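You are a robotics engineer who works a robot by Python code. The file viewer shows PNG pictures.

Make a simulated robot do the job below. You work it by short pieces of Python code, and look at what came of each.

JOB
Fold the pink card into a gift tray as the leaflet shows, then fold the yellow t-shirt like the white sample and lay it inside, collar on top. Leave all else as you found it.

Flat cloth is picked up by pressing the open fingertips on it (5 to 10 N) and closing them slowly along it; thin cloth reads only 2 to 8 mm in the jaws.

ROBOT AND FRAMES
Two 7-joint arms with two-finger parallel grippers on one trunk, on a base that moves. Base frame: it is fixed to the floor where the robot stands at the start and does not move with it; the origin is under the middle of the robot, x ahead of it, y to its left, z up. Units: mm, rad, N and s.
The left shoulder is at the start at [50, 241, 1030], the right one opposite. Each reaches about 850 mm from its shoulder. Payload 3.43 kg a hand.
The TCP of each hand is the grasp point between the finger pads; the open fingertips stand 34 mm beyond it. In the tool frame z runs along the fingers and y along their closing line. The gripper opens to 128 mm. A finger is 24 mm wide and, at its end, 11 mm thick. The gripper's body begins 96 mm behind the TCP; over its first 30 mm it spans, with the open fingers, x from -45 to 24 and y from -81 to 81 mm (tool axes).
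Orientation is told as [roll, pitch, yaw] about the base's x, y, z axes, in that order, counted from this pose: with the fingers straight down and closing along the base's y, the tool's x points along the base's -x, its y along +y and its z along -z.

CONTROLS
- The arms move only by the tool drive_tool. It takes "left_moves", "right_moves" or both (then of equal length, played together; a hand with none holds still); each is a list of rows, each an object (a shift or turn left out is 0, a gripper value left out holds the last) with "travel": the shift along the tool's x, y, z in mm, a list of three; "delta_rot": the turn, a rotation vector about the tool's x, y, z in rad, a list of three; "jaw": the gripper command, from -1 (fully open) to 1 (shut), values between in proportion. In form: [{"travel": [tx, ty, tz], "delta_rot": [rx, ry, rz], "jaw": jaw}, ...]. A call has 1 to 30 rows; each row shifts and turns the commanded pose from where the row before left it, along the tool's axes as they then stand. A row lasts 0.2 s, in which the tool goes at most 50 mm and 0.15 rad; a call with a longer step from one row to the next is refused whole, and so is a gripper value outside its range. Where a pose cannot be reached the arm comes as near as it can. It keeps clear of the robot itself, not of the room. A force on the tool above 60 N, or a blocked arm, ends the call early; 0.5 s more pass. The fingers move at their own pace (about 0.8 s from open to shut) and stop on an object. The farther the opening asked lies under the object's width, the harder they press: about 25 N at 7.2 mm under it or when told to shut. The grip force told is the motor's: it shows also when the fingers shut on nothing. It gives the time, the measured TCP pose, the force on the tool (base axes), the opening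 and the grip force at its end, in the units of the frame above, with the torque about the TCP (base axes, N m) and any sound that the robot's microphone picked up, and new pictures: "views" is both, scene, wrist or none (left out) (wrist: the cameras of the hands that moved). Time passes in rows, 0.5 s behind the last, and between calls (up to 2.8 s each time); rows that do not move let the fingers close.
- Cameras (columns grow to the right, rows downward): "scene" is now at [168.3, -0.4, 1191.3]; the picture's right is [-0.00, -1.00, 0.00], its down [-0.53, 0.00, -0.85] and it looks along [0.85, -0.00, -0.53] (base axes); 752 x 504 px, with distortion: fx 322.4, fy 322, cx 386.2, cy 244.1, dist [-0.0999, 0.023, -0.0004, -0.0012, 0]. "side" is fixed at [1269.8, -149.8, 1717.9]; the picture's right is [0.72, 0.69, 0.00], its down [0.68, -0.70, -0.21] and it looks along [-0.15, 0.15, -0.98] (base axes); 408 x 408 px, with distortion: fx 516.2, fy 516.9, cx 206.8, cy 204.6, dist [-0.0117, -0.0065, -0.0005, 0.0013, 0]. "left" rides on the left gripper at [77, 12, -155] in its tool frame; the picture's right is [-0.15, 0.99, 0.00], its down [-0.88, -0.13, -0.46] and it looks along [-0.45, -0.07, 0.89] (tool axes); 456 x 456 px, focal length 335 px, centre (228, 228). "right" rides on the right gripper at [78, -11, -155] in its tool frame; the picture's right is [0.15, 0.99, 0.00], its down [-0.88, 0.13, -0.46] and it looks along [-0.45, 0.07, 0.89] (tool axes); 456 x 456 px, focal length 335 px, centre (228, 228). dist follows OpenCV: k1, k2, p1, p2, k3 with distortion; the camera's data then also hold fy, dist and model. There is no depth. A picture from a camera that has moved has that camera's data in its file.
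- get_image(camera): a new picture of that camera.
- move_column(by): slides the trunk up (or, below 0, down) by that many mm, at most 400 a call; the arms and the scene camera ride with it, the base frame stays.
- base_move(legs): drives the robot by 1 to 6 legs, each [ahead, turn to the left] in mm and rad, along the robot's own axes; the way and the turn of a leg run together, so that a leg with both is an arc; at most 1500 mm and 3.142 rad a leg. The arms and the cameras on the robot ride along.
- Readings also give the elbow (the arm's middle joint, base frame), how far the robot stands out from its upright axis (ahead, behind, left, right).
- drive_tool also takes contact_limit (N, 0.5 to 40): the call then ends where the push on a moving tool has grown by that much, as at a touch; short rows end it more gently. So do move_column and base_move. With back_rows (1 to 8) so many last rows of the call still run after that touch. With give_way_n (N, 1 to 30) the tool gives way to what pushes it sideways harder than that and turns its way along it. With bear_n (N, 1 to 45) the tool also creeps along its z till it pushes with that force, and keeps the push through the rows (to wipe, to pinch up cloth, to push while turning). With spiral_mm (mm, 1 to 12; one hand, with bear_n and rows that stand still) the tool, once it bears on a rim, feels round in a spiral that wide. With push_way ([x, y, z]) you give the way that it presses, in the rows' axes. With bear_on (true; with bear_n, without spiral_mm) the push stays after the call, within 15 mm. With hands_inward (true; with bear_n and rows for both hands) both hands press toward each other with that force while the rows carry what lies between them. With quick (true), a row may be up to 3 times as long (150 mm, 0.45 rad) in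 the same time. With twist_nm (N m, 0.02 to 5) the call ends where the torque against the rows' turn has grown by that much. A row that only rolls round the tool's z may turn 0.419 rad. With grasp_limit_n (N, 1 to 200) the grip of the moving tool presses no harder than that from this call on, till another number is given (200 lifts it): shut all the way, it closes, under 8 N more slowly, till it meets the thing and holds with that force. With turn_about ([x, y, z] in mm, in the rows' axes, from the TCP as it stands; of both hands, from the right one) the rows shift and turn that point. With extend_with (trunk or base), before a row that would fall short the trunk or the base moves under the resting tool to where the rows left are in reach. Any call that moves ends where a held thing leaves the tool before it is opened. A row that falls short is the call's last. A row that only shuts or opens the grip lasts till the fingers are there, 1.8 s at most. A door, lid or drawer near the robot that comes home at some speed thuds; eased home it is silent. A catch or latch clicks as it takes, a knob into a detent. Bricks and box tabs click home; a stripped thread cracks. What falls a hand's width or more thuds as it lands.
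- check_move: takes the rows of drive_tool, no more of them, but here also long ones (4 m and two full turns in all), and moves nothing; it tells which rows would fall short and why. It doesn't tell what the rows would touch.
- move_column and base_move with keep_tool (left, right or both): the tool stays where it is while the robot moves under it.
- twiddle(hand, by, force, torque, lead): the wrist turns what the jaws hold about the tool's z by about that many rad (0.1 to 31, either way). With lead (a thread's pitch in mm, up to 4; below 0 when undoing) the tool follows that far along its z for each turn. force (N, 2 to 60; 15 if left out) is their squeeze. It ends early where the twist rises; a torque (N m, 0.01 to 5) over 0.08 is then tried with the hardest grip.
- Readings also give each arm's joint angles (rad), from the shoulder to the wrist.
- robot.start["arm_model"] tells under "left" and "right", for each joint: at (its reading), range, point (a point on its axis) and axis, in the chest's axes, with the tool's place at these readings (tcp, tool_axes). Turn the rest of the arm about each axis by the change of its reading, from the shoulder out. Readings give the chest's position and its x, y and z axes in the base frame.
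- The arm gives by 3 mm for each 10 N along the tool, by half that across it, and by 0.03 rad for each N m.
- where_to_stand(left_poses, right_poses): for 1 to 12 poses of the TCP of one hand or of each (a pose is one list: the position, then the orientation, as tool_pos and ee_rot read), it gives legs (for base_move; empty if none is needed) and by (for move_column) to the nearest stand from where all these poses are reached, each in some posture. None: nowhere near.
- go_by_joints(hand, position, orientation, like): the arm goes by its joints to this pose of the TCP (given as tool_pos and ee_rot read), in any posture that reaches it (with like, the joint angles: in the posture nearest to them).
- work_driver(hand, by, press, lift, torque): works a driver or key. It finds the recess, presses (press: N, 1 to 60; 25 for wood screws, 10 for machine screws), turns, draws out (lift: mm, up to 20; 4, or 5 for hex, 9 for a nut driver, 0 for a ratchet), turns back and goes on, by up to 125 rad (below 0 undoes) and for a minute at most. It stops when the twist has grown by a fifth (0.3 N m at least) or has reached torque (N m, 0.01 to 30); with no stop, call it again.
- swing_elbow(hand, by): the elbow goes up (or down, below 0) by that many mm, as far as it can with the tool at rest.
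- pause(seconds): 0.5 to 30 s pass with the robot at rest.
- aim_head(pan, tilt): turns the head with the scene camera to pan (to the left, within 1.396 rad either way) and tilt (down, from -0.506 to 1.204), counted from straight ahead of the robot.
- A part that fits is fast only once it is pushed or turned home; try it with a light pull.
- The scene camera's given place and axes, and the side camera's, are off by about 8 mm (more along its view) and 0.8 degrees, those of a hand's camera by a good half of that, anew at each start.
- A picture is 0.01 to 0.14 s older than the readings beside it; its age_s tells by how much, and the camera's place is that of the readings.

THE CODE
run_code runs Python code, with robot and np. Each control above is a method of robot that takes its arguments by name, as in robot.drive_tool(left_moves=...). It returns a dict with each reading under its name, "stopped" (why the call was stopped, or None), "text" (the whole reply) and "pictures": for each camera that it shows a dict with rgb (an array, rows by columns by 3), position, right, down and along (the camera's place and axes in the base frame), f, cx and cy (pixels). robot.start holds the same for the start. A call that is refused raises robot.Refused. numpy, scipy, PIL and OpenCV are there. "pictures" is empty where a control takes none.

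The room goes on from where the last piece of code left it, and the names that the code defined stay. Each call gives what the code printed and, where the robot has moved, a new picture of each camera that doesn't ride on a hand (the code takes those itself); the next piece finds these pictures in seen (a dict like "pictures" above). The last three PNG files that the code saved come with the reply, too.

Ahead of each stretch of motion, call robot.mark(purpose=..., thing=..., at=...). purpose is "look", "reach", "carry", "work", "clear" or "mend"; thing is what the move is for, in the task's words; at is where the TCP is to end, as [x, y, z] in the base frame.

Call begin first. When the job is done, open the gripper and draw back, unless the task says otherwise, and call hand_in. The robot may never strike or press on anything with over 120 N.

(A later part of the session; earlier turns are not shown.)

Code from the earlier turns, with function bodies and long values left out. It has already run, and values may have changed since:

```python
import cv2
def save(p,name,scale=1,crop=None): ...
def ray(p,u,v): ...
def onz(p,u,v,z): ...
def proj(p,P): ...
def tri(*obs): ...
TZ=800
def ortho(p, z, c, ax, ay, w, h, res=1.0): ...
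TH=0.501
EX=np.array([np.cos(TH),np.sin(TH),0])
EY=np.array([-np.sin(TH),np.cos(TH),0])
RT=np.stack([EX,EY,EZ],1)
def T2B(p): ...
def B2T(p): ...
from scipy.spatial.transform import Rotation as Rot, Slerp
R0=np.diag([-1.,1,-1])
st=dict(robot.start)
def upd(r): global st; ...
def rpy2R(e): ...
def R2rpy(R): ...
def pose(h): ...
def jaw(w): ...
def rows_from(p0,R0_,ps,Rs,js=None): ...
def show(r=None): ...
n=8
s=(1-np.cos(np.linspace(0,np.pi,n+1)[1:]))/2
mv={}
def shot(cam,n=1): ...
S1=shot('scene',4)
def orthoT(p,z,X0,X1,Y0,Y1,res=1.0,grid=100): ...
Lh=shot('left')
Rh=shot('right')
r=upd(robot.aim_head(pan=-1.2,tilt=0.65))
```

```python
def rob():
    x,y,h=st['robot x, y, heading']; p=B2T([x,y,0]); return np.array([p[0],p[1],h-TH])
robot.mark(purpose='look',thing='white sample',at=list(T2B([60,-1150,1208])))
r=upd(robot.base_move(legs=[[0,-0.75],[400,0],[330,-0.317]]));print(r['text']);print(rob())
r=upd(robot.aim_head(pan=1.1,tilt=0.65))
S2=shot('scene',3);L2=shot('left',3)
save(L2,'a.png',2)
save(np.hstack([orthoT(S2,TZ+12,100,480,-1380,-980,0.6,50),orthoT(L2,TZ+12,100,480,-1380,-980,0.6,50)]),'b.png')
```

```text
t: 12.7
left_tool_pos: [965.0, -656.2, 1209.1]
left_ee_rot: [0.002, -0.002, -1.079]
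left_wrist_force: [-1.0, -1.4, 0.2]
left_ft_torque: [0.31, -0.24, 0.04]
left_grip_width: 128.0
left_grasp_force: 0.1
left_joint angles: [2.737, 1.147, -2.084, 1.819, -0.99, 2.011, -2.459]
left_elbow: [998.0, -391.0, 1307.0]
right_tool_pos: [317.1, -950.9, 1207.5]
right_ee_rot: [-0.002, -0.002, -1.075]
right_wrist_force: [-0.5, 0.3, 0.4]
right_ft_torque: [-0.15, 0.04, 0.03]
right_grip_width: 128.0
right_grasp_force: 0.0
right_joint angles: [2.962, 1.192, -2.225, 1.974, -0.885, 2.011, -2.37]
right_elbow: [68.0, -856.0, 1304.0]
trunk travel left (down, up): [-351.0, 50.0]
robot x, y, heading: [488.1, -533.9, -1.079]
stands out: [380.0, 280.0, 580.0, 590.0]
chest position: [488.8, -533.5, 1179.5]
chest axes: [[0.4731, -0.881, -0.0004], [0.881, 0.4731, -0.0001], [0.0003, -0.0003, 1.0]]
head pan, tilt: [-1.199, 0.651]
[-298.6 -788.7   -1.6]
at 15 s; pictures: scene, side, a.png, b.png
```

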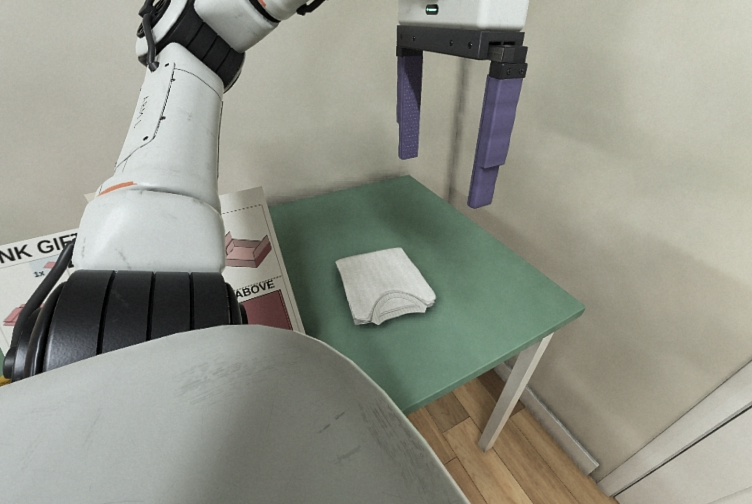

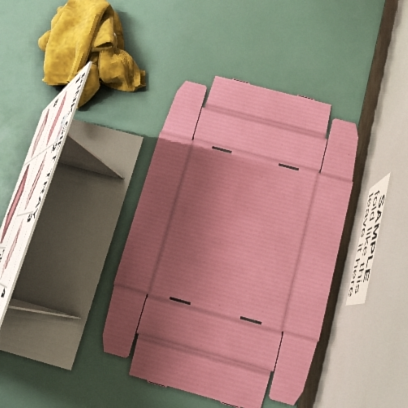

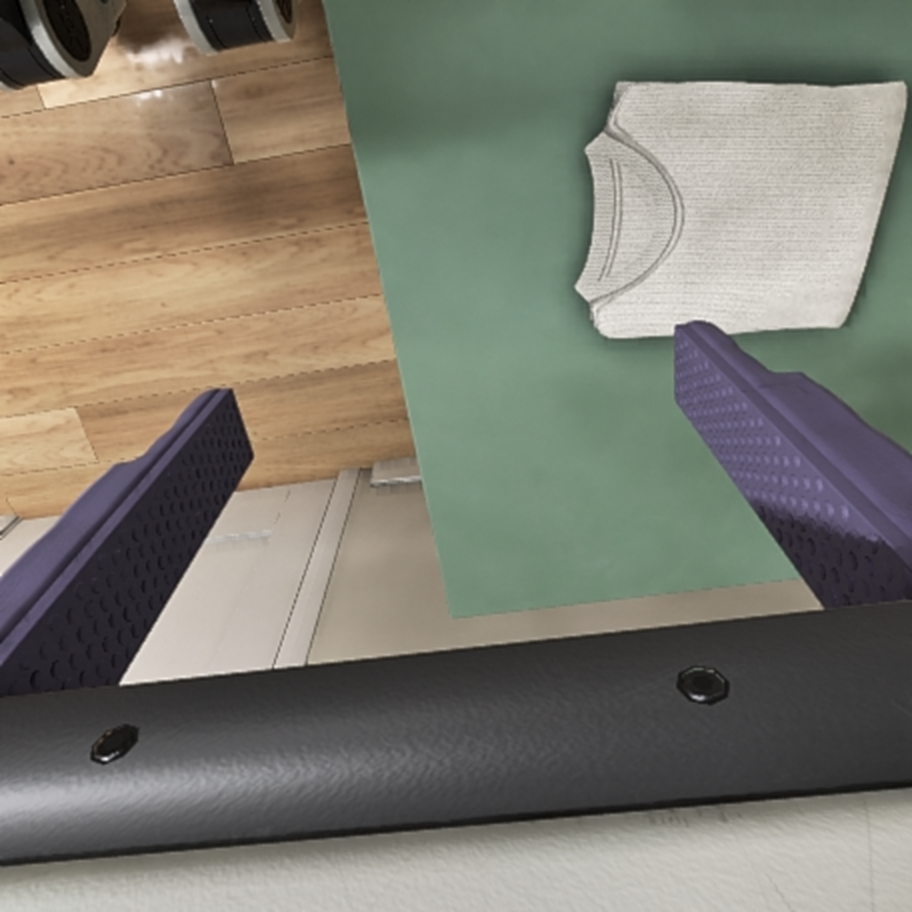

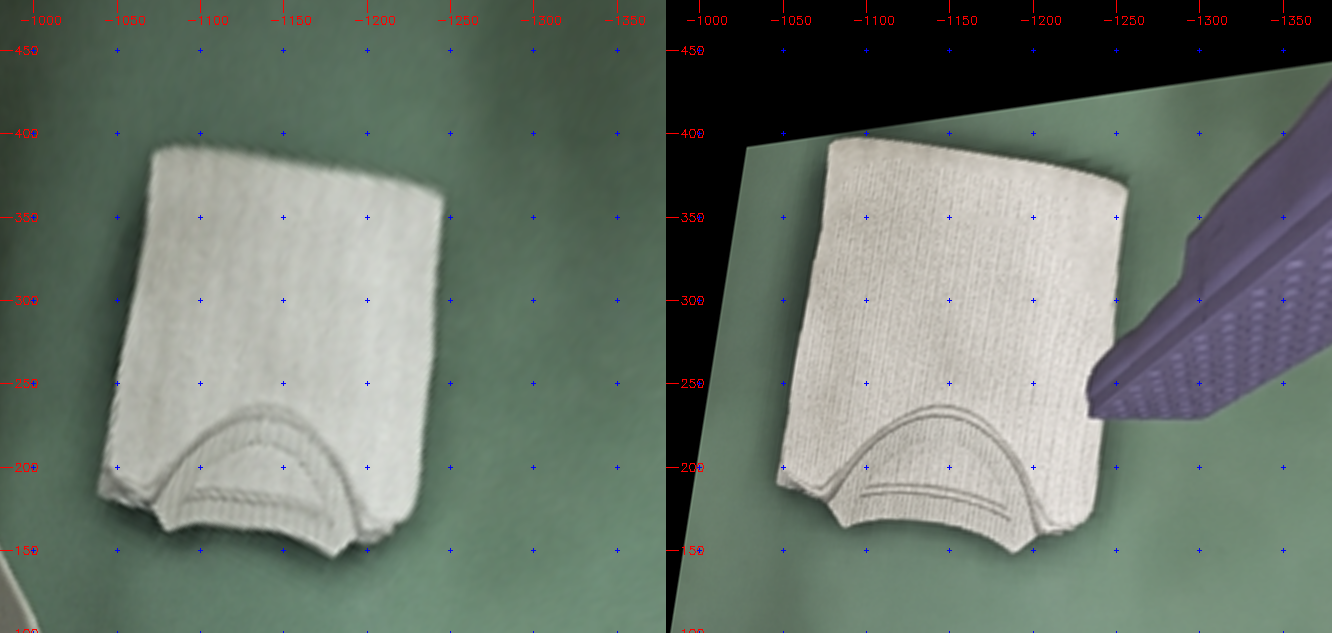

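```python
S2=shot('scene',6)
save(S2,'a.png',10,(325,235,445,335))
save(L2,'b.png',6,(270,25,456,185))
print([ (B2T(tri((S2,u1,v1),(L2,u2,v2))[0])) for u1,v1,u2,v2 in [(335.5,261,453,41.5),(401,248,425,163),(378.5,324.5,292.5,75),(425,312.5,287.5,144.5)]])
print(B2T(tri((S2,585,309),(L2,227,309))[0]))
```

```text
[array([  406.2, -1079.7,   795.9]), array([  395.4, -1268.8,   778.2]), array([  167.4, -1086.3,   802.1]), array([  152.6, -1191.2,   798.5])]
[   -4.9 -1537.4   781.1]
at 15 s; pictures: a.png, b.png
```

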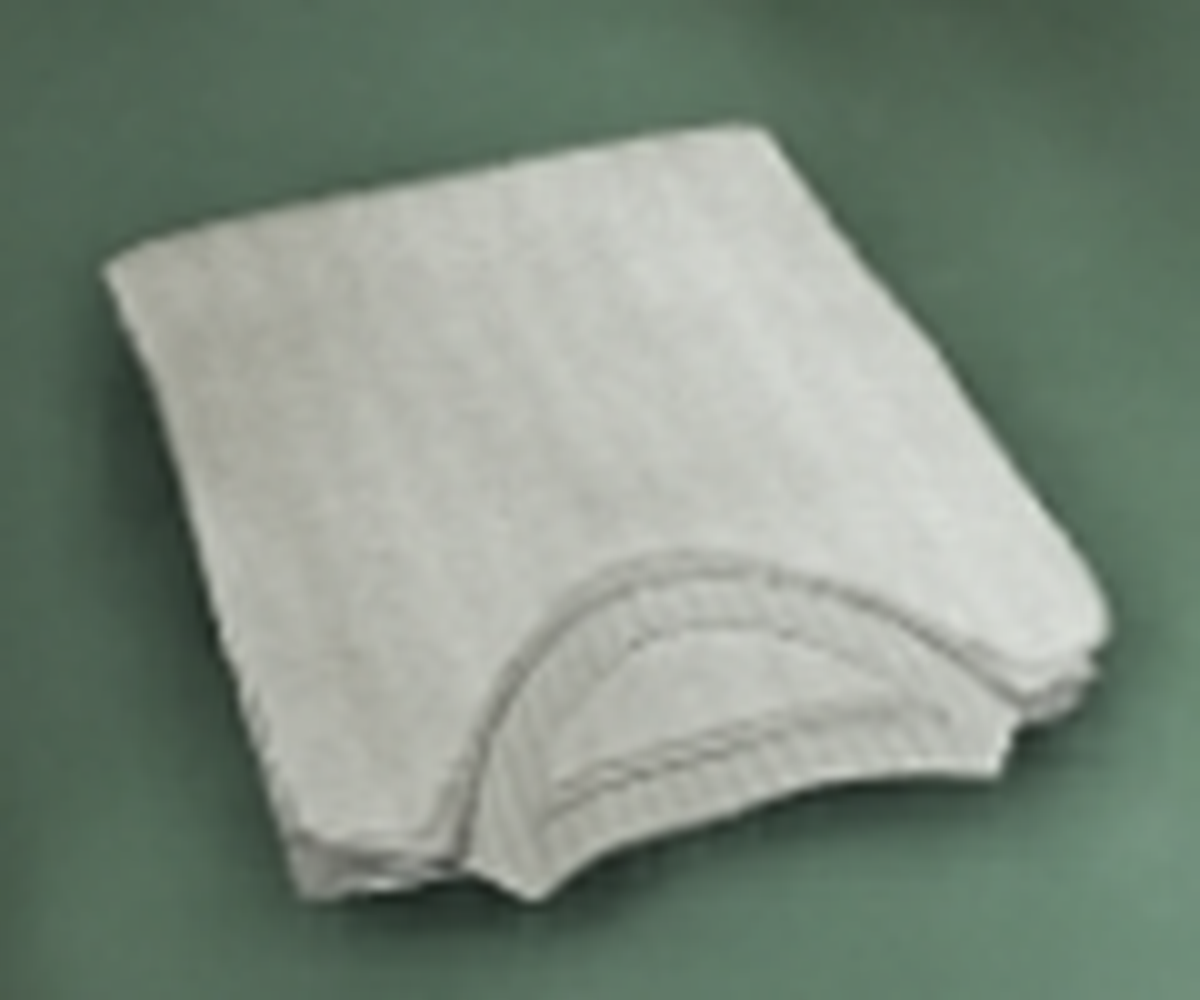

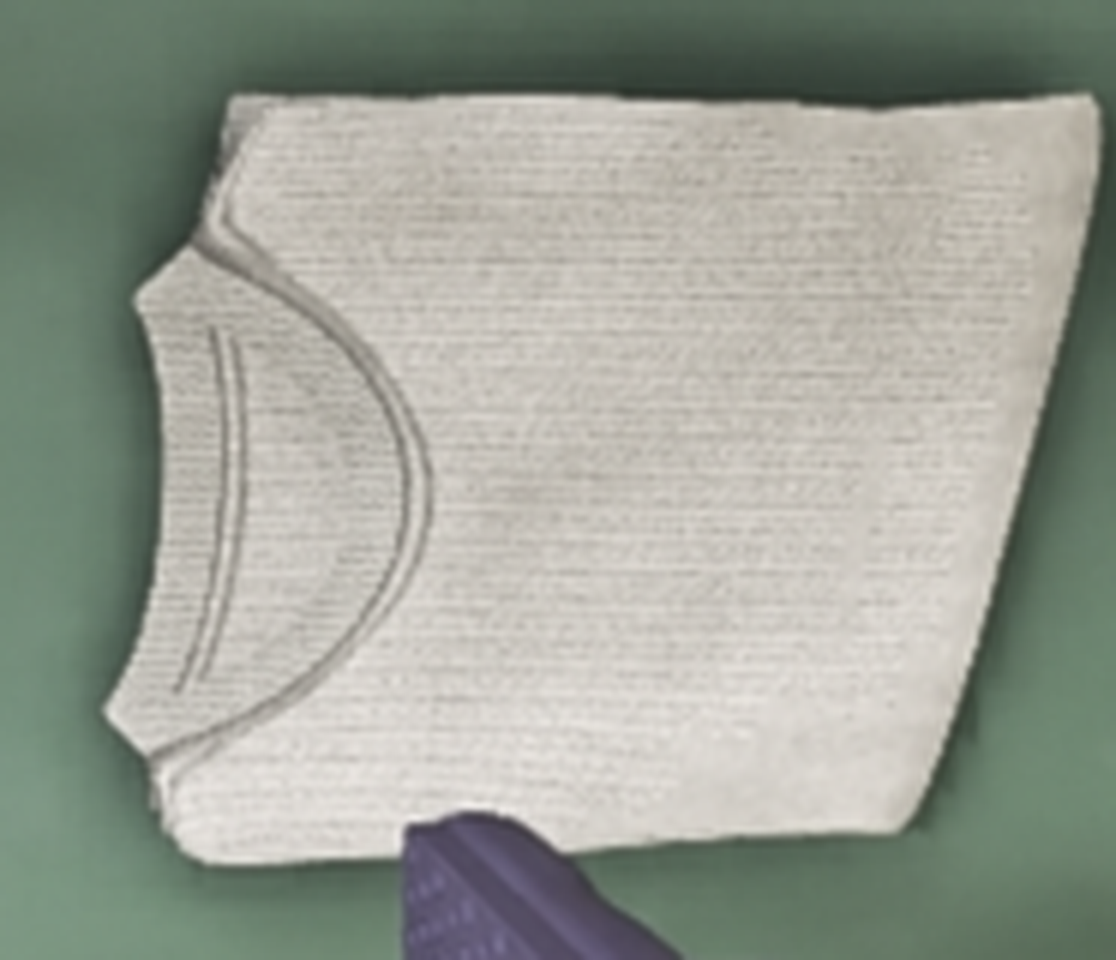

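```python
import time
from scipy.optimize import least_squares
AM=robot.start['arm_model']
def rodr(a,t):
    K=np.array([[0,-a[2],a[1]],[a[2],0,-a[0]],[-a[1],a[0],0]]);return np.eye(3)+np.sin(t)*K+(1-np.cos(t))*K@K
MM={h:dict(at=np.array(AM[h]['at']),rg=np.array(AM[h]['range']),pt=np.array(AM[h]['point']),ax=np.array(AM[h]['axis'])/np.linalg.norm(AM[h]['axis'],axis=1)[:,None],tcp=np.array(AM[h]['tcp']),R=Rot.from_matrix(np.array(AM[h]['tool_axes']).T).as_matrix()) for h in('left','right')}
def fk(h,q,full=False):
    m=MM[h];R=np.eye(3);t=np.zeros(3);pts=[];axs=[]
    for i in range(7):
        pts.append(R@m['pt'][i]+t);axs.append(R@m['ax'][i])
        Q=rodr(m['ax'][i],q[i]-m['at'][i]);t=t+R@(m['pt'][i]-Q@m['pt'][i]);R=R@Q
    p=R@m['tcp']+t;Rt=R@m['R']
    return (p,Rt,np.array(pts),np.array(axs)) if full else (p,Rt)
def ik(h,p,R,q0,it=150):
    m=MM[h];q=np.array(q0,float);lo,hi=m['rg'][:,0]+0.02,m['rg'][:,1]-0.02;q=np.clip(q,lo,hi)
    for k in range(it):
        pp,RR,pts,axs=fk(h,q,True)
        e=np.r_[(p-pp)/300,Rot.from_matrix(R@RR.T).as_rotvec()]
        if np.linalg.norm(e)<1e-3:break
        J=np.vstack([np.cross(axs,pp-pts).T/300,axs.T])
        act=np.ones(7,bool)
        for _ in range(3):
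            Ja=J*act;dq=Ja.T@np.linalg.solve(Ja@Ja.T+2e-3*np.eye(6),e)
            b=((q<=lo+1e-9)&(dq<0))|((q>=hi-1e-9)&(dq>0))
            if not (b&act).any():break
            act&=~b
        n=np.abs(dq).max()
        if n>0.3:dq*=0.3/n
        q=np.clip(q+dq,lo,hi)
    return q,np.linalg.norm(e[:3])*300,np.linalg.norm(e[3:])
for h in MM:
    p,R_=fk(h,st[h+'_joint angles']);C=np.array(st['chest axes']).T
    print(C@p+st['chest position'],st[h+'_tool_pos'])
def Rz(a):return Rot.from_rotvec([0,0,a]).as_matrix()
def Ry(a):return Rot.from_rotvec([0,a,0]).as_matrix()
def Rx(a):return Rot.from_rotvec([a,0,0]).as_matrix()
# reach map: right hand, chest z 1030 / 1100
for cz in(950,1030,1130):
  for tilt in(0,0.5,0.8):
    print('chest',cz,'tilt',tilt)
    for y in(100,-100,-300):
        s=''
        for x in range(200,900,50):
            R_=Ry(-tilt)@R0
            p=np.array([x,y,800-cz])-34*R_[:,2]
            q,ep,er=ik('right',p,R_,MM['right']['at'])
            s+='%4d'%x if ep<1 and er<.01 else '   .'
        print(y,s,sep='\t')
```

```text
[ 964.9 -656.4 1209. ] [965.0, -656.3, 1209.2]
[ 316.8 -950.8 1207.5] [317.0, -951.0, 1207.6]
chest 950 tilt 0
100	 200 250 300 350 400 450 500   .   .   .   .   .   .   .
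-100	 200 250 300 350 400 450 500 550 600   .   .   .   .   .
-300	   . 250 300 350 400 450 500 550 600   .   .   .   .   .
chest 950 tilt 0.5
100	 200 250 300 350 400 450 500 550 600 650   .   .   .   .
-100	   .   .   . 350 400 450 500 550 600 650 700 750   .   .
-300	   .   .   .   . 400 450 500 550 600 650 700 750   .   .
chest 950 tilt 0.8
100	   .   . 300 350 400 450 500 550 600 650 700   .   .   .
-100	   .   .   .   .   . 450 500 550 600 650 700 750 800   .
-300	   .   .   .   .   .   . 500 550 600 650 700 750 800   .
chest 1030 tilt 0
100	 200 250 300 350 400 450 500   .   .   .   .   .   .   .
-100	   . 250 300 350 400 450 500 550 600   .   .   .   .   .
-300	   .   . 300 350 400 450 500 550 600   .   .   .   .   .
chest 1030 tilt 0.5
100	   . 250 300 350 400 450 500 550 600 650   .   .   .   .
-100	   .   .   .   . 400 450 500 550 600 650 700 750   .   .
-300	   .   .   .   .   . 450 500 550 600 650 700 750   .   .
chest 1030 tilt 0.8
100	   .   .   . 350 400 450 500 550 600 650 700   .   .   .
-100	   .   .   .   .   . 450 500 550 600 650 700 750 800   .
-300	   .   .   .   .   .   . 500 550 600 650 700 750 800   .
chest 1130 tilt 0
100	 200 250 300 350 400 450 500   .   .   .   .   .   .   .
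-100	   . 250 300 350 400 450 500 550 600   .   .   .   .   .
-300	   .   . 300 350 400 450 500 550 600   .   .   .   .   .
chest 1130 tilt 0.5
100	   . 250 300 350 400 450 500 550 600 650   .   .   .   .
-100	   .   .   . 350 400 450 500 550 600 650 700 750   .   .
-300	   .   .   .   . 400 450 500 550 600 650 700 750   .   .
chest 1130 tilt 0.8
100	   .   .   . 350 400 450 500 550 600 650 700   .   .   .
-100	   .   .   .   . 400 450 500 550 600 650 700 750 800   .
-300	   .   .   .   .   . 450 500 550 600 650 700 750 800   .
at 15 s; pictures: none, as the robot has not moved
```

```python
x,y,h=rob();print(x,y,h)
robot.mark(purpose='reach',thing='yellow t-shirt',at=list(T2B([40,-740,1208])))
r=upd(robot.base_move(legs=[[-400,0],[0,float(-h)],[50,0]]));print(r['text']);print(rob())
r=upd(robot.aim_head(pan=0.0,tilt=0.85))
S3=shot('scene',3);L3=shot('left',1);R3=shot('right',1)
save(np.hstack([L3['rgb'],R3['rgb']]),'a.png',1.5)
save(orthoT(S3,TZ,-200,850,-1000,400,1.2),'b.png')
```

```text
-298.5843314383714 -789.062771279637 -1.58
t: 22.6
left_tool_pos: [453.5, 323.8, 1209.6]
left_ee_rot: [0.002, -0.002, 0.515]
left_wrist_force: [0.0, 0.3, 1.5]
left_ft_torque: [0.16, -0.02, -0.04]
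left_grip_width: 128.0
left_grasp_force: 0.0
left_joint angles: [2.735, 1.147, -2.082, 1.819, -0.99, 2.012, -2.459]
left_elbow: [188.0, 352.0, 1307.0]
right_tool_pos: [763.0, -317.2, 1207.6]
right_ee_rot: [-0.002, -0.003, 0.518]
right_wrist_force: [-0.3, -0.8, 0.1]
right_ft_torque: [-0.02, -0.16, -0.09]
right_grip_width: 128.0
right_grasp_force: 0.1
right_joint angles: [2.96, 1.194, -2.224, 1.972, -0.887, 2.011, -2.37]
right_elbow: [674.0, -568.0, 1304.0]
trunk travel left (down, up): [-351.0, 50.0]
robot x, y, heading: [341.8, -153.7, 0.516]
stands out: [380.0, 280.0, 580.0, 590.0]
chest position: [341.8, -154.8, 1179.5]
chest axes: [[0.8703, 0.4926, 0.0004], [-0.4926, 0.8703, 0.0], [-0.0003, -0.0002, 1.0]]
head pan, tilt: [1.1, 0.651]
[-244.3 -385.     0. ]
at 24 s; pictures: scene, side, a.png, b.png
```

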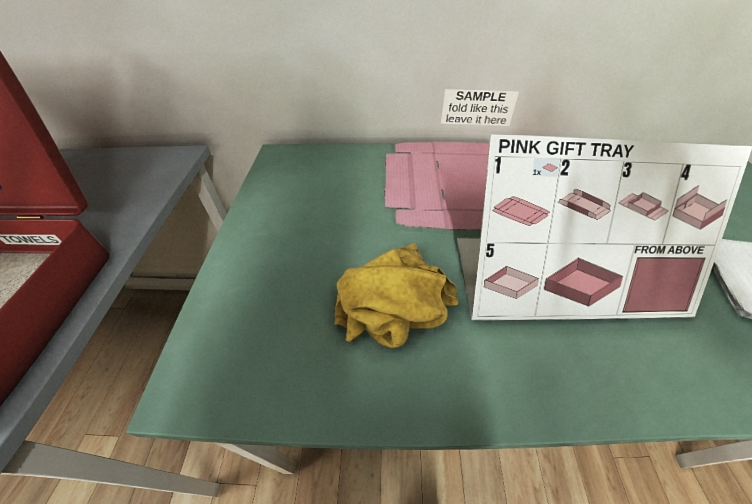

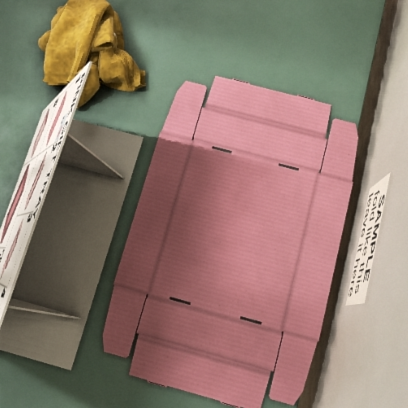

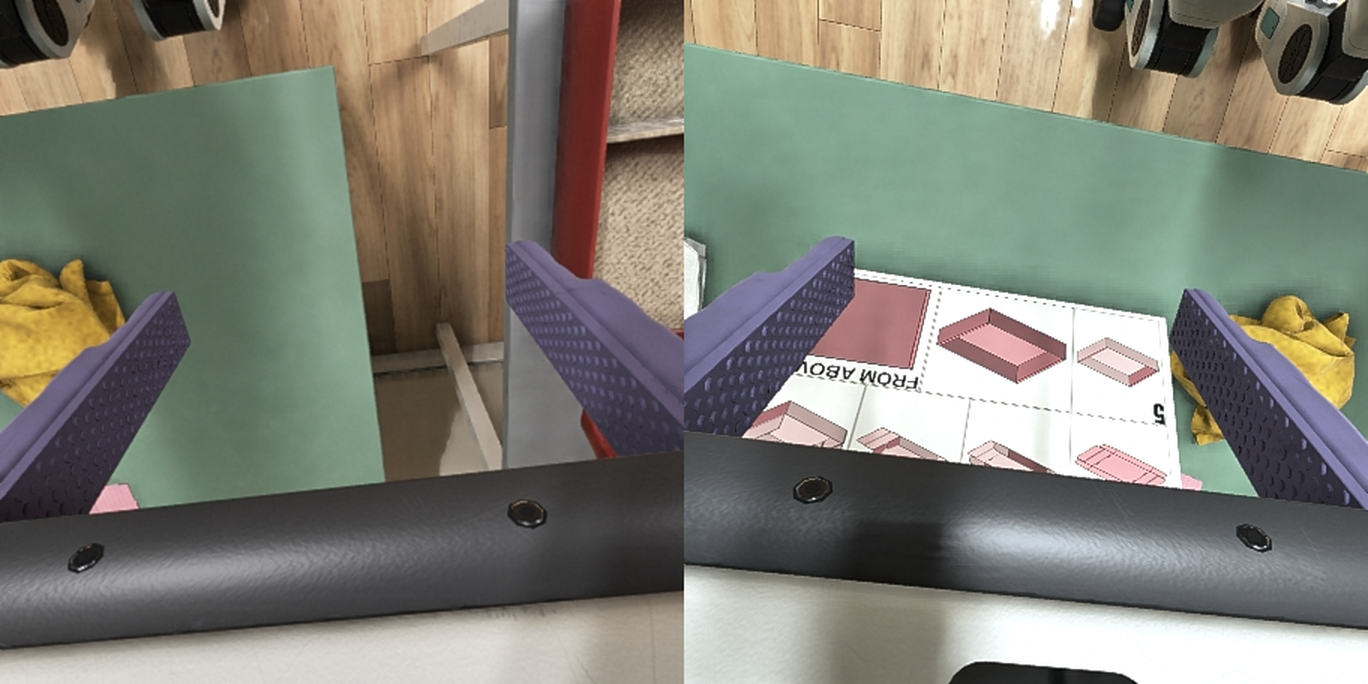

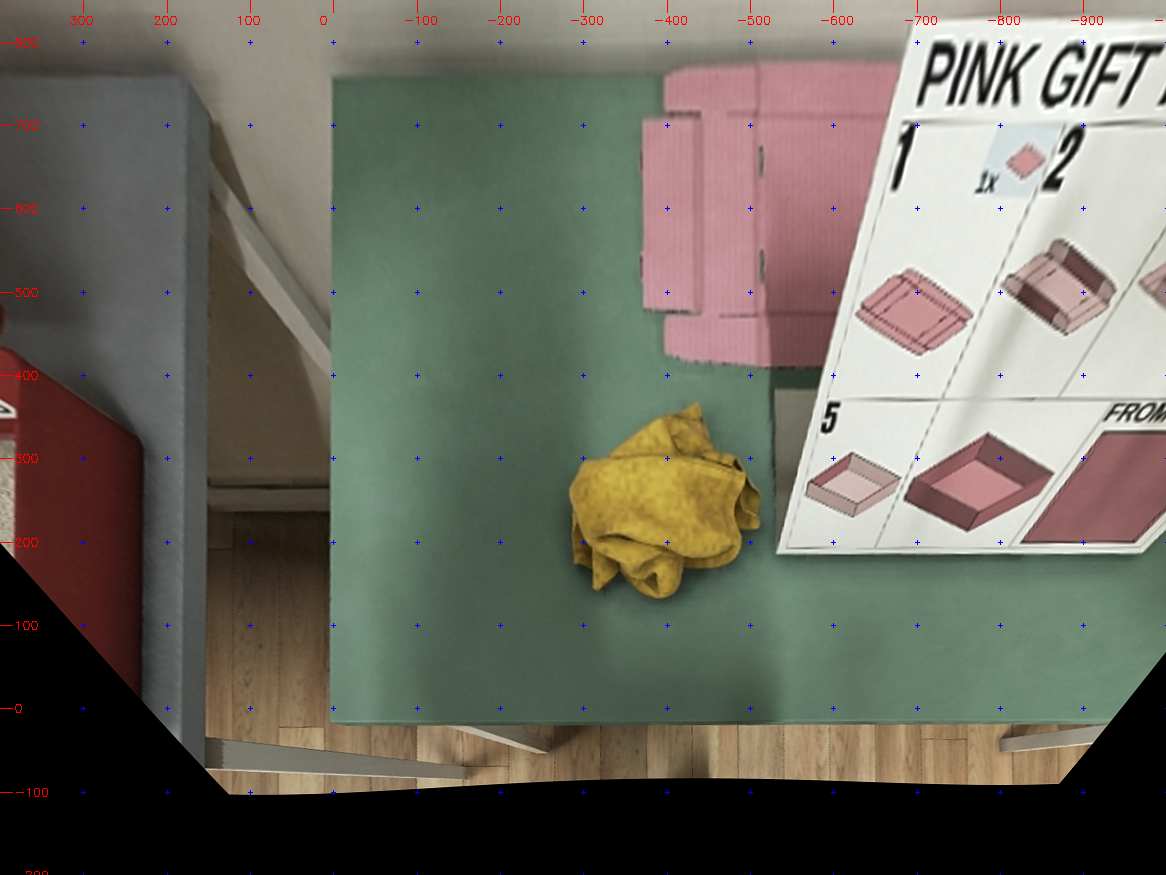

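```python
S3=shot('scene',6)
save(S3,'a.png',5,(470,130,752,325))
save(S3,'b.png',7,(320,130,500,360))
print('corner',[ (B2T(x[0]),x[1]) for x in [tri((S3,128,433),(L3,332/1.5,66/1.5)),tri((S3,473,319.5),(R3,(1167-684)/1.5,317/1.5))]])
for z in (790,800,810):
    print(z,B2T(onz(L3,332/1.5,66/1.5,z)),B2T(onz(L3,0,115/1.5,z)),B2T(onz(R3,0,44/1.5,z)),B2T(onz(R3,455,173/1.5,z)),B2T(onz(S3,128,433,z)),B2T(onz(S3,400,445,z)))
save(np.hstack([orthoT(seen['side'],TZ+30,50,450,-600,-200,0.7,50),orthoT(S3,TZ+30,50,450,-600,-200,0.7,50)]),'c.png')
```

```text
corner [(array([-15.3, -15.1, 818.3]), [4.4, 4.4]), (array([ 189.4, -534.1,  799.6]), [3.1, 3.1])]
790 [-11.9 -16.4 790. ] [ -13.7 -365.6  790. ] [  -10.  -1082.7   790. ] [  -5.2 -365.   790. ] [-15.6   7.  790. ] [ -12.5 -402.6  790. ]
800 [-11.6 -16.3 800. ] [ -13.3 -359.4  800. ] [  -10.3 -1076.7   800. ] [  -5.7 -371.6  800. ] [-17.   -0.4 800. ] [ -14.  -402.2  800. ]
810 [-11.3 -16.2 810. ] [ -13.  -353.2  810. ] [  -10.7 -1070.8   810. ] [  -6.1 -378.2  810. ] [-18.4  -7.9 810. ] [ -15.5 -401.8  810. ]
at 24 s; pictures: a.png, b.png, c.png
```

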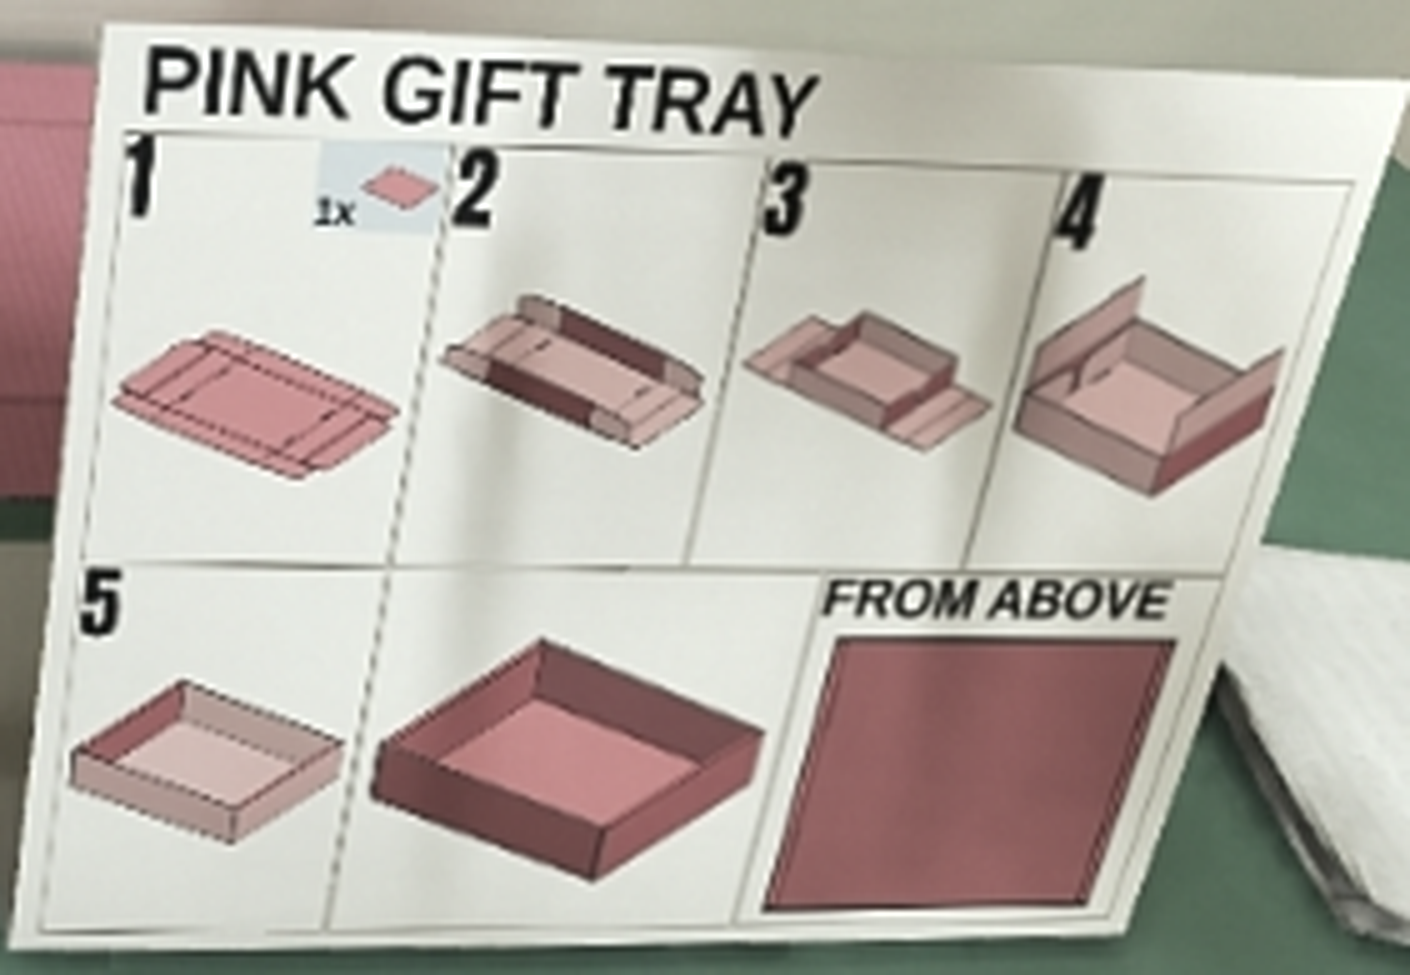

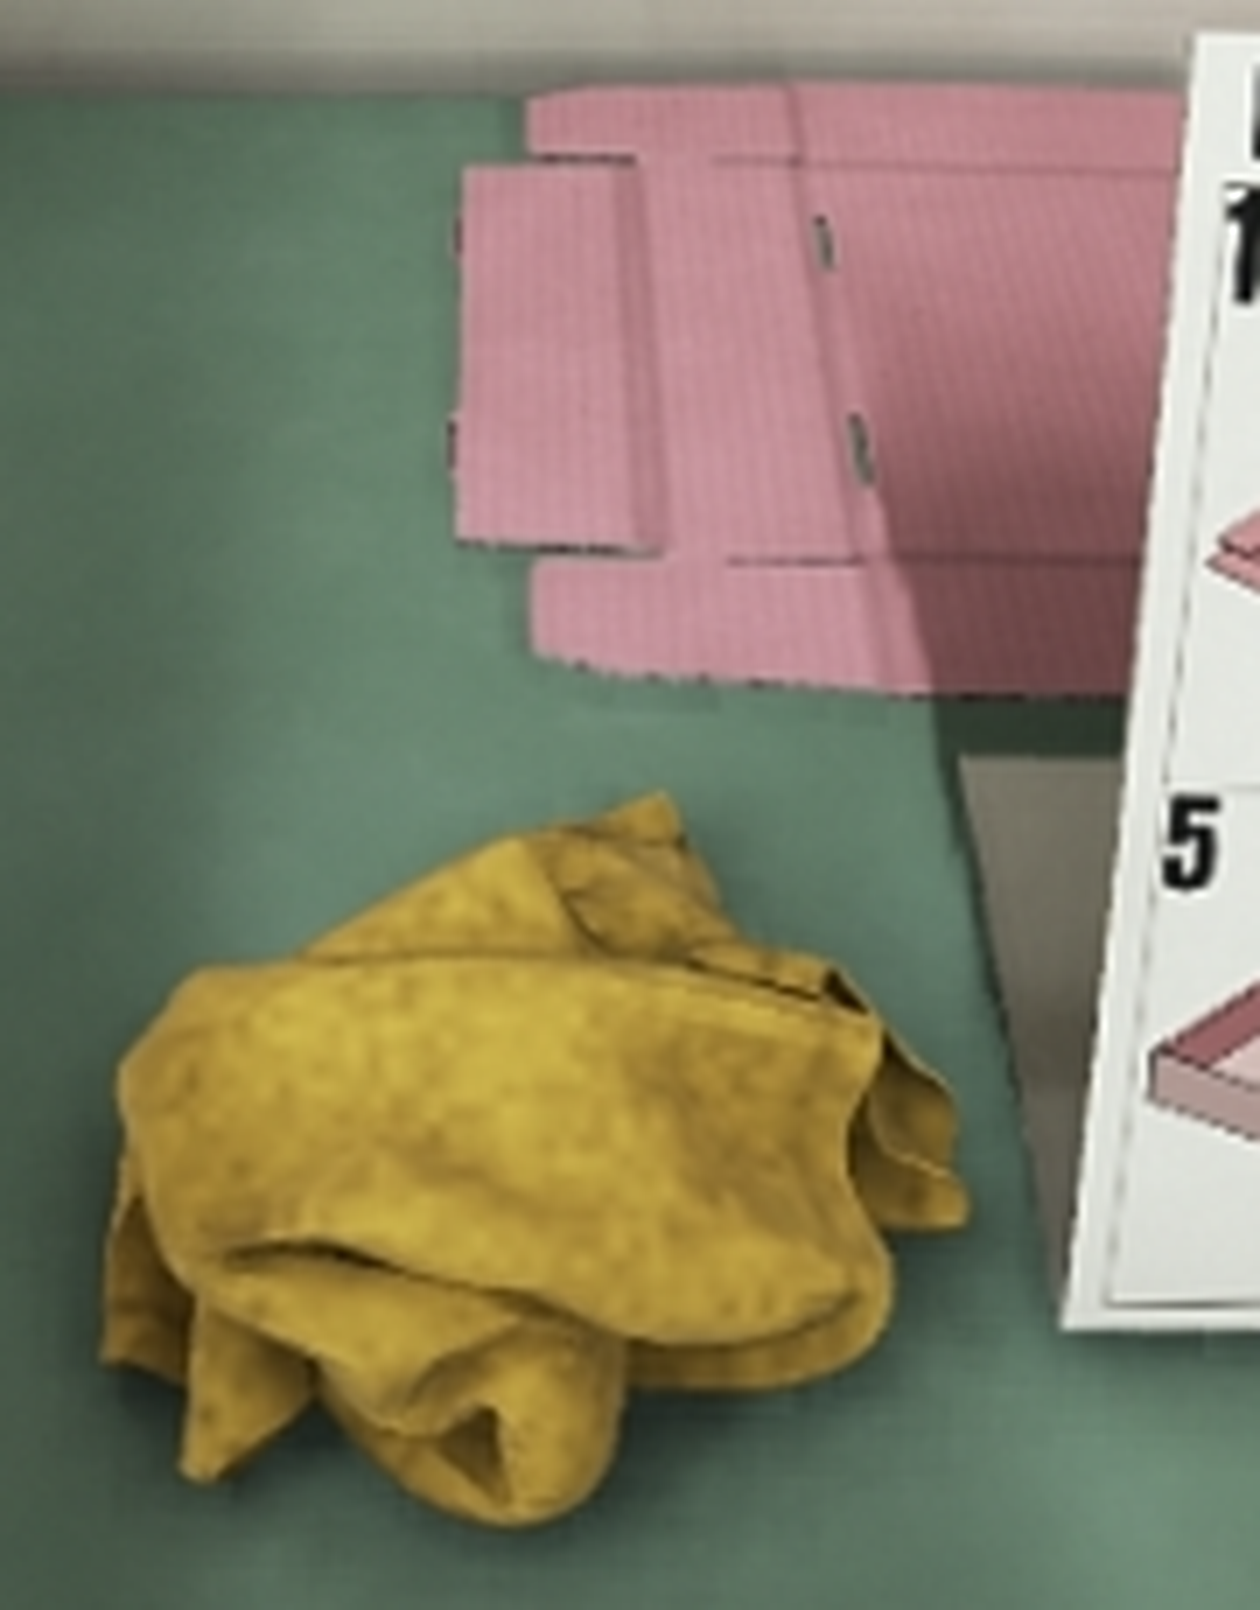

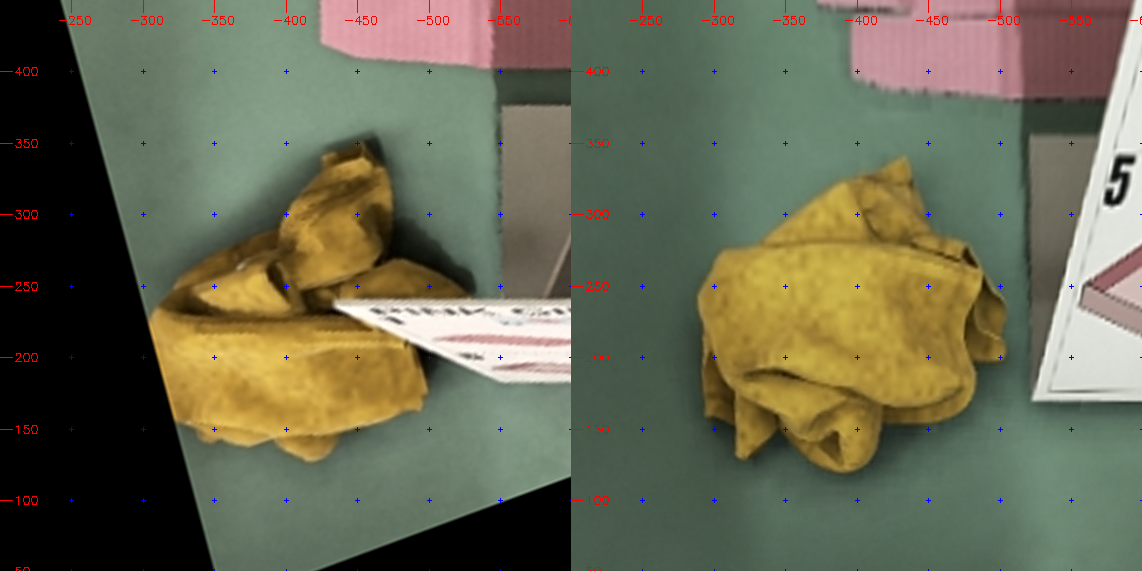

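```python
from scipy.interpolate import PchipInterpolator
def ori(yaw=0,tilt=0,tdir=0):
    ax=np.array([np.sin(tdir),-np.cos(tdir),0])
    return Rot.from_rotvec(ax*tilt).as_matrix()@Rz(yaw)@R0
def poseT(h):
    p,R=pose(h);return B2T(p),RT.T@R
TIP=34.
def tcp_from_tip(tip,R): return np.array(tip,float)-TIP*R[:,2]
def tipT(h):
    p,R=poseT(h);return p+TIP*R[:,2]
def dense(h,wps,m=40,blend=0.35,start=None):
    # wps: list of (pos,R,width); returns dense samples per segment with rounded corners
    p0,R0_=start or poseT(h)
    P=[p0];Rs=[R0_];W=[None]
    for w in wps:
        P.append(np.array(w[0],float) if w[0] is not None else P[-1]);Rs.append(w[1] if len(w)>1 and w[1] is not None else Rs[-1]);W.append(w[2] if len(w)>2 else None)
    P=np.array(P);n=len(wps);s=np.linspace(0,n,n*m+1)
    Q=np.stack([np.interp(s,np.arange(n+1),P[:,k]) for k in range(3)],1)
    if blend>0:
        for i in range(1,n):
            la,lb=np.linalg.norm(P[i]-P[i-1]),np.linalg.norm(P[i+1]-P[i])
            if la<1e-6 or lb<1e-6: continue
            d=blend*min(la,lb);a,b=d/la,d/lb
            A=P[i]+(P[i-1]-P[i])*a;B=P[i]+(P[i+1]-P[i])*b
            k=(s>i-a)&(s<i+b);t=np.where(s[k]<i,0.5*(s[k]-(i-a))/a,0.5+0.5*(s[k]-i)/b)[:,None]
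            Q[k]=(1-t)**2*A+2*t*(1-t)*P[i]+t**2*B
    RR=Slerp(np.arange(n+1),Rot.from_matrix(np.array(Rs)))(s)
    return s,Q,RR,W
def plan(left=None,right=None,v=200,w=0.65,blend=0.35,ease=True):
    hs={h:x for h,x in(('left',left),('right',right)) if x}
    Dn={h:dense(h,x,blend=blend) for h,x in hs.items()}
    s=list(Dn.values())[0][0];dt=np.zeros(len(s)-1)
    for h,(s_,Q,RR,W) in Dn.items():
        assert len(s_)==len(s)
        dt=np.maximum(dt,np.maximum(np.linalg.norm(np.diff(Q,axis=0),axis=1)/v,(RR[:-1].inv()*RR[1:]).magnitude()/w))
    dt+=1e-6;T=np.r_[0,np.cumsum(dt)]
    n=max(1,int(np.ceil(T[-1]/0.2+(1.0 if ease else 0)-1e-3)))
    wt=np.ones(n)
    if ease and n>=3: wt[0]=wt[-1]=0.5
    tt=np.cumsum(wt)/wt.sum()*T[-1];ss=np.clip(np.interp(tt,T,s),0,s[-1]);out={}
    for h,(s_,Q,RR,W) in Dn.items():
        ps=np.stack([np.interp(ss,s,Q[:,k]) for k in range(3)],1);Rs=Slerp(s,RR)(ss).as_matrix()
        js=[None]*n;prev=np.r_[0,ss[:-1]];last=None
        for i in range(n):
            k=min(int(np.floor(0.5*(prev[i]+ss[i])))+1,len(W)-1)
            ww=[x for x in W[:k+1] if x is not None]
            if ww and ww[-1]!=last: js[i]=jaw(ww[-1]);last=ww[-1]
        p0,R0_=poseT(h);out[h+'_moves']=rows_from(p0,R0_,ps,Rs,js)
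    return out
def brief(txt):
    for l in txt.split('\n'):
        k=l.split(':')[0]
        if not any(k.startswith(x) for x in('t','left_','right_','trunk travel','robot x','stands out','chest','head pan','left joints allow','right joints allow')) or (k.startswith('t') and k!='t' and not k.startswith('trunk travel')): print('  >>',l)
def run(mv,quiet=False,**kw):
    n=len(list(mv.values())[0]);r=None
    for i in range(0,n,30):
        r=upd(robot.drive_tool(**{k:x[i:i+30] for k,x in mv.items()},**kw));brief(r['text'])
        if r['stopped']:break
    if not quiet: show(r)
    return r
def chk(mv):
    r=robot.check_move(**{k:x[:30] for k,x in mv.items()});print(len(list(mv.values())[0]),'rows:',r['text']);return r
def mark(purpose,thing,at): robot.mark(purpose=purpose,thing=thing,at=[float(x) for x in T2B(at)])
print(tri((S3,320+878/7,130+1020/7),(seen['side'],*proj(seen['side'],T2B([211,-484,830]))[0])))
print(B2T(tri((S3,320+878/7,130+1020/7),(seen['side'],*proj(seen['side'],T2B([211,-484,830]))[0]))[0]))
mv=plan(right=[([150,-420,1130],ori(-0.8),60),([205,-430,1010],ori(-1.57))])
chk(mv)
```

```text
(array([806.8, -17.2, 864.8]), [9.6, 9.6])
[ 229.1 -488.5  864.8]
16 rows: every row is in reach
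at 24 s; pictures: scene, side
```

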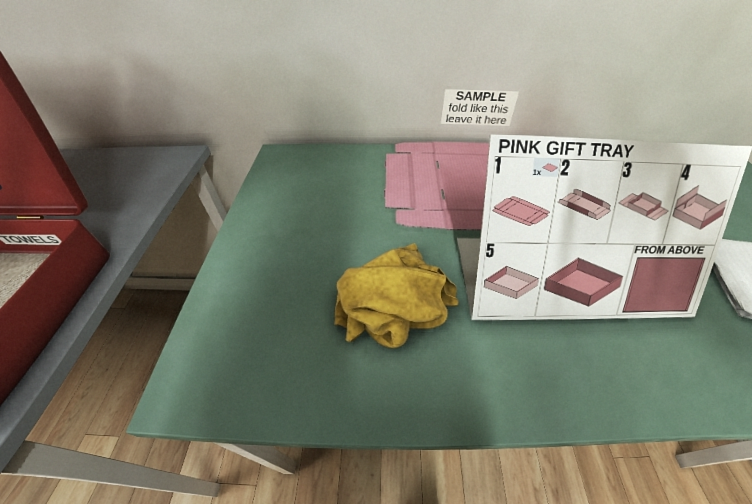

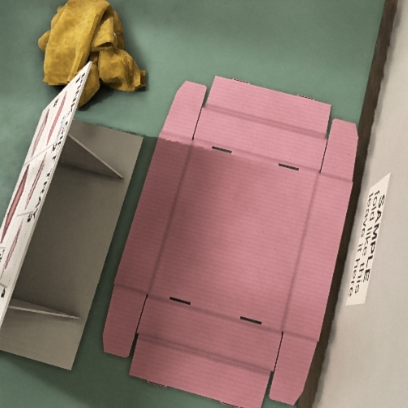

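```python
LOG=[]
def snap(cams=('scene','left','right','side'),n=2):
    d={c:shot(c,n) for c in cams};d['st']={k:v for k,v in st.items() if k not in('text','arm_model')};LOG.append(d);return d
snap()
mark('reach','yellow t-shirt',[205,-430,1010])
run(mv)
v=snap()
save(v['right'],'a.png',2.5)
save(v['scene'],'b.png',3,(250,0,600,400))
```

```text
t 28.1 stopped None
left T [  83.7  -19.8 1209.4] rpy [0.002, -0.002, 0.515] F(T) [ 0.7 -0.7  0. ] w 128.0 g 0.0 elb [-135.5  132.  1307. ]
right T [ 204.7 -429.9 1010.1] rpy [0.002, 0.0, -1.07] F(T) [-1.5  0.5  0.5] w 59.6 g 0.0 elb [  54.2 -660.5 1367. ]
at 28 s; pictures: scene, side, a.png, b.png
```

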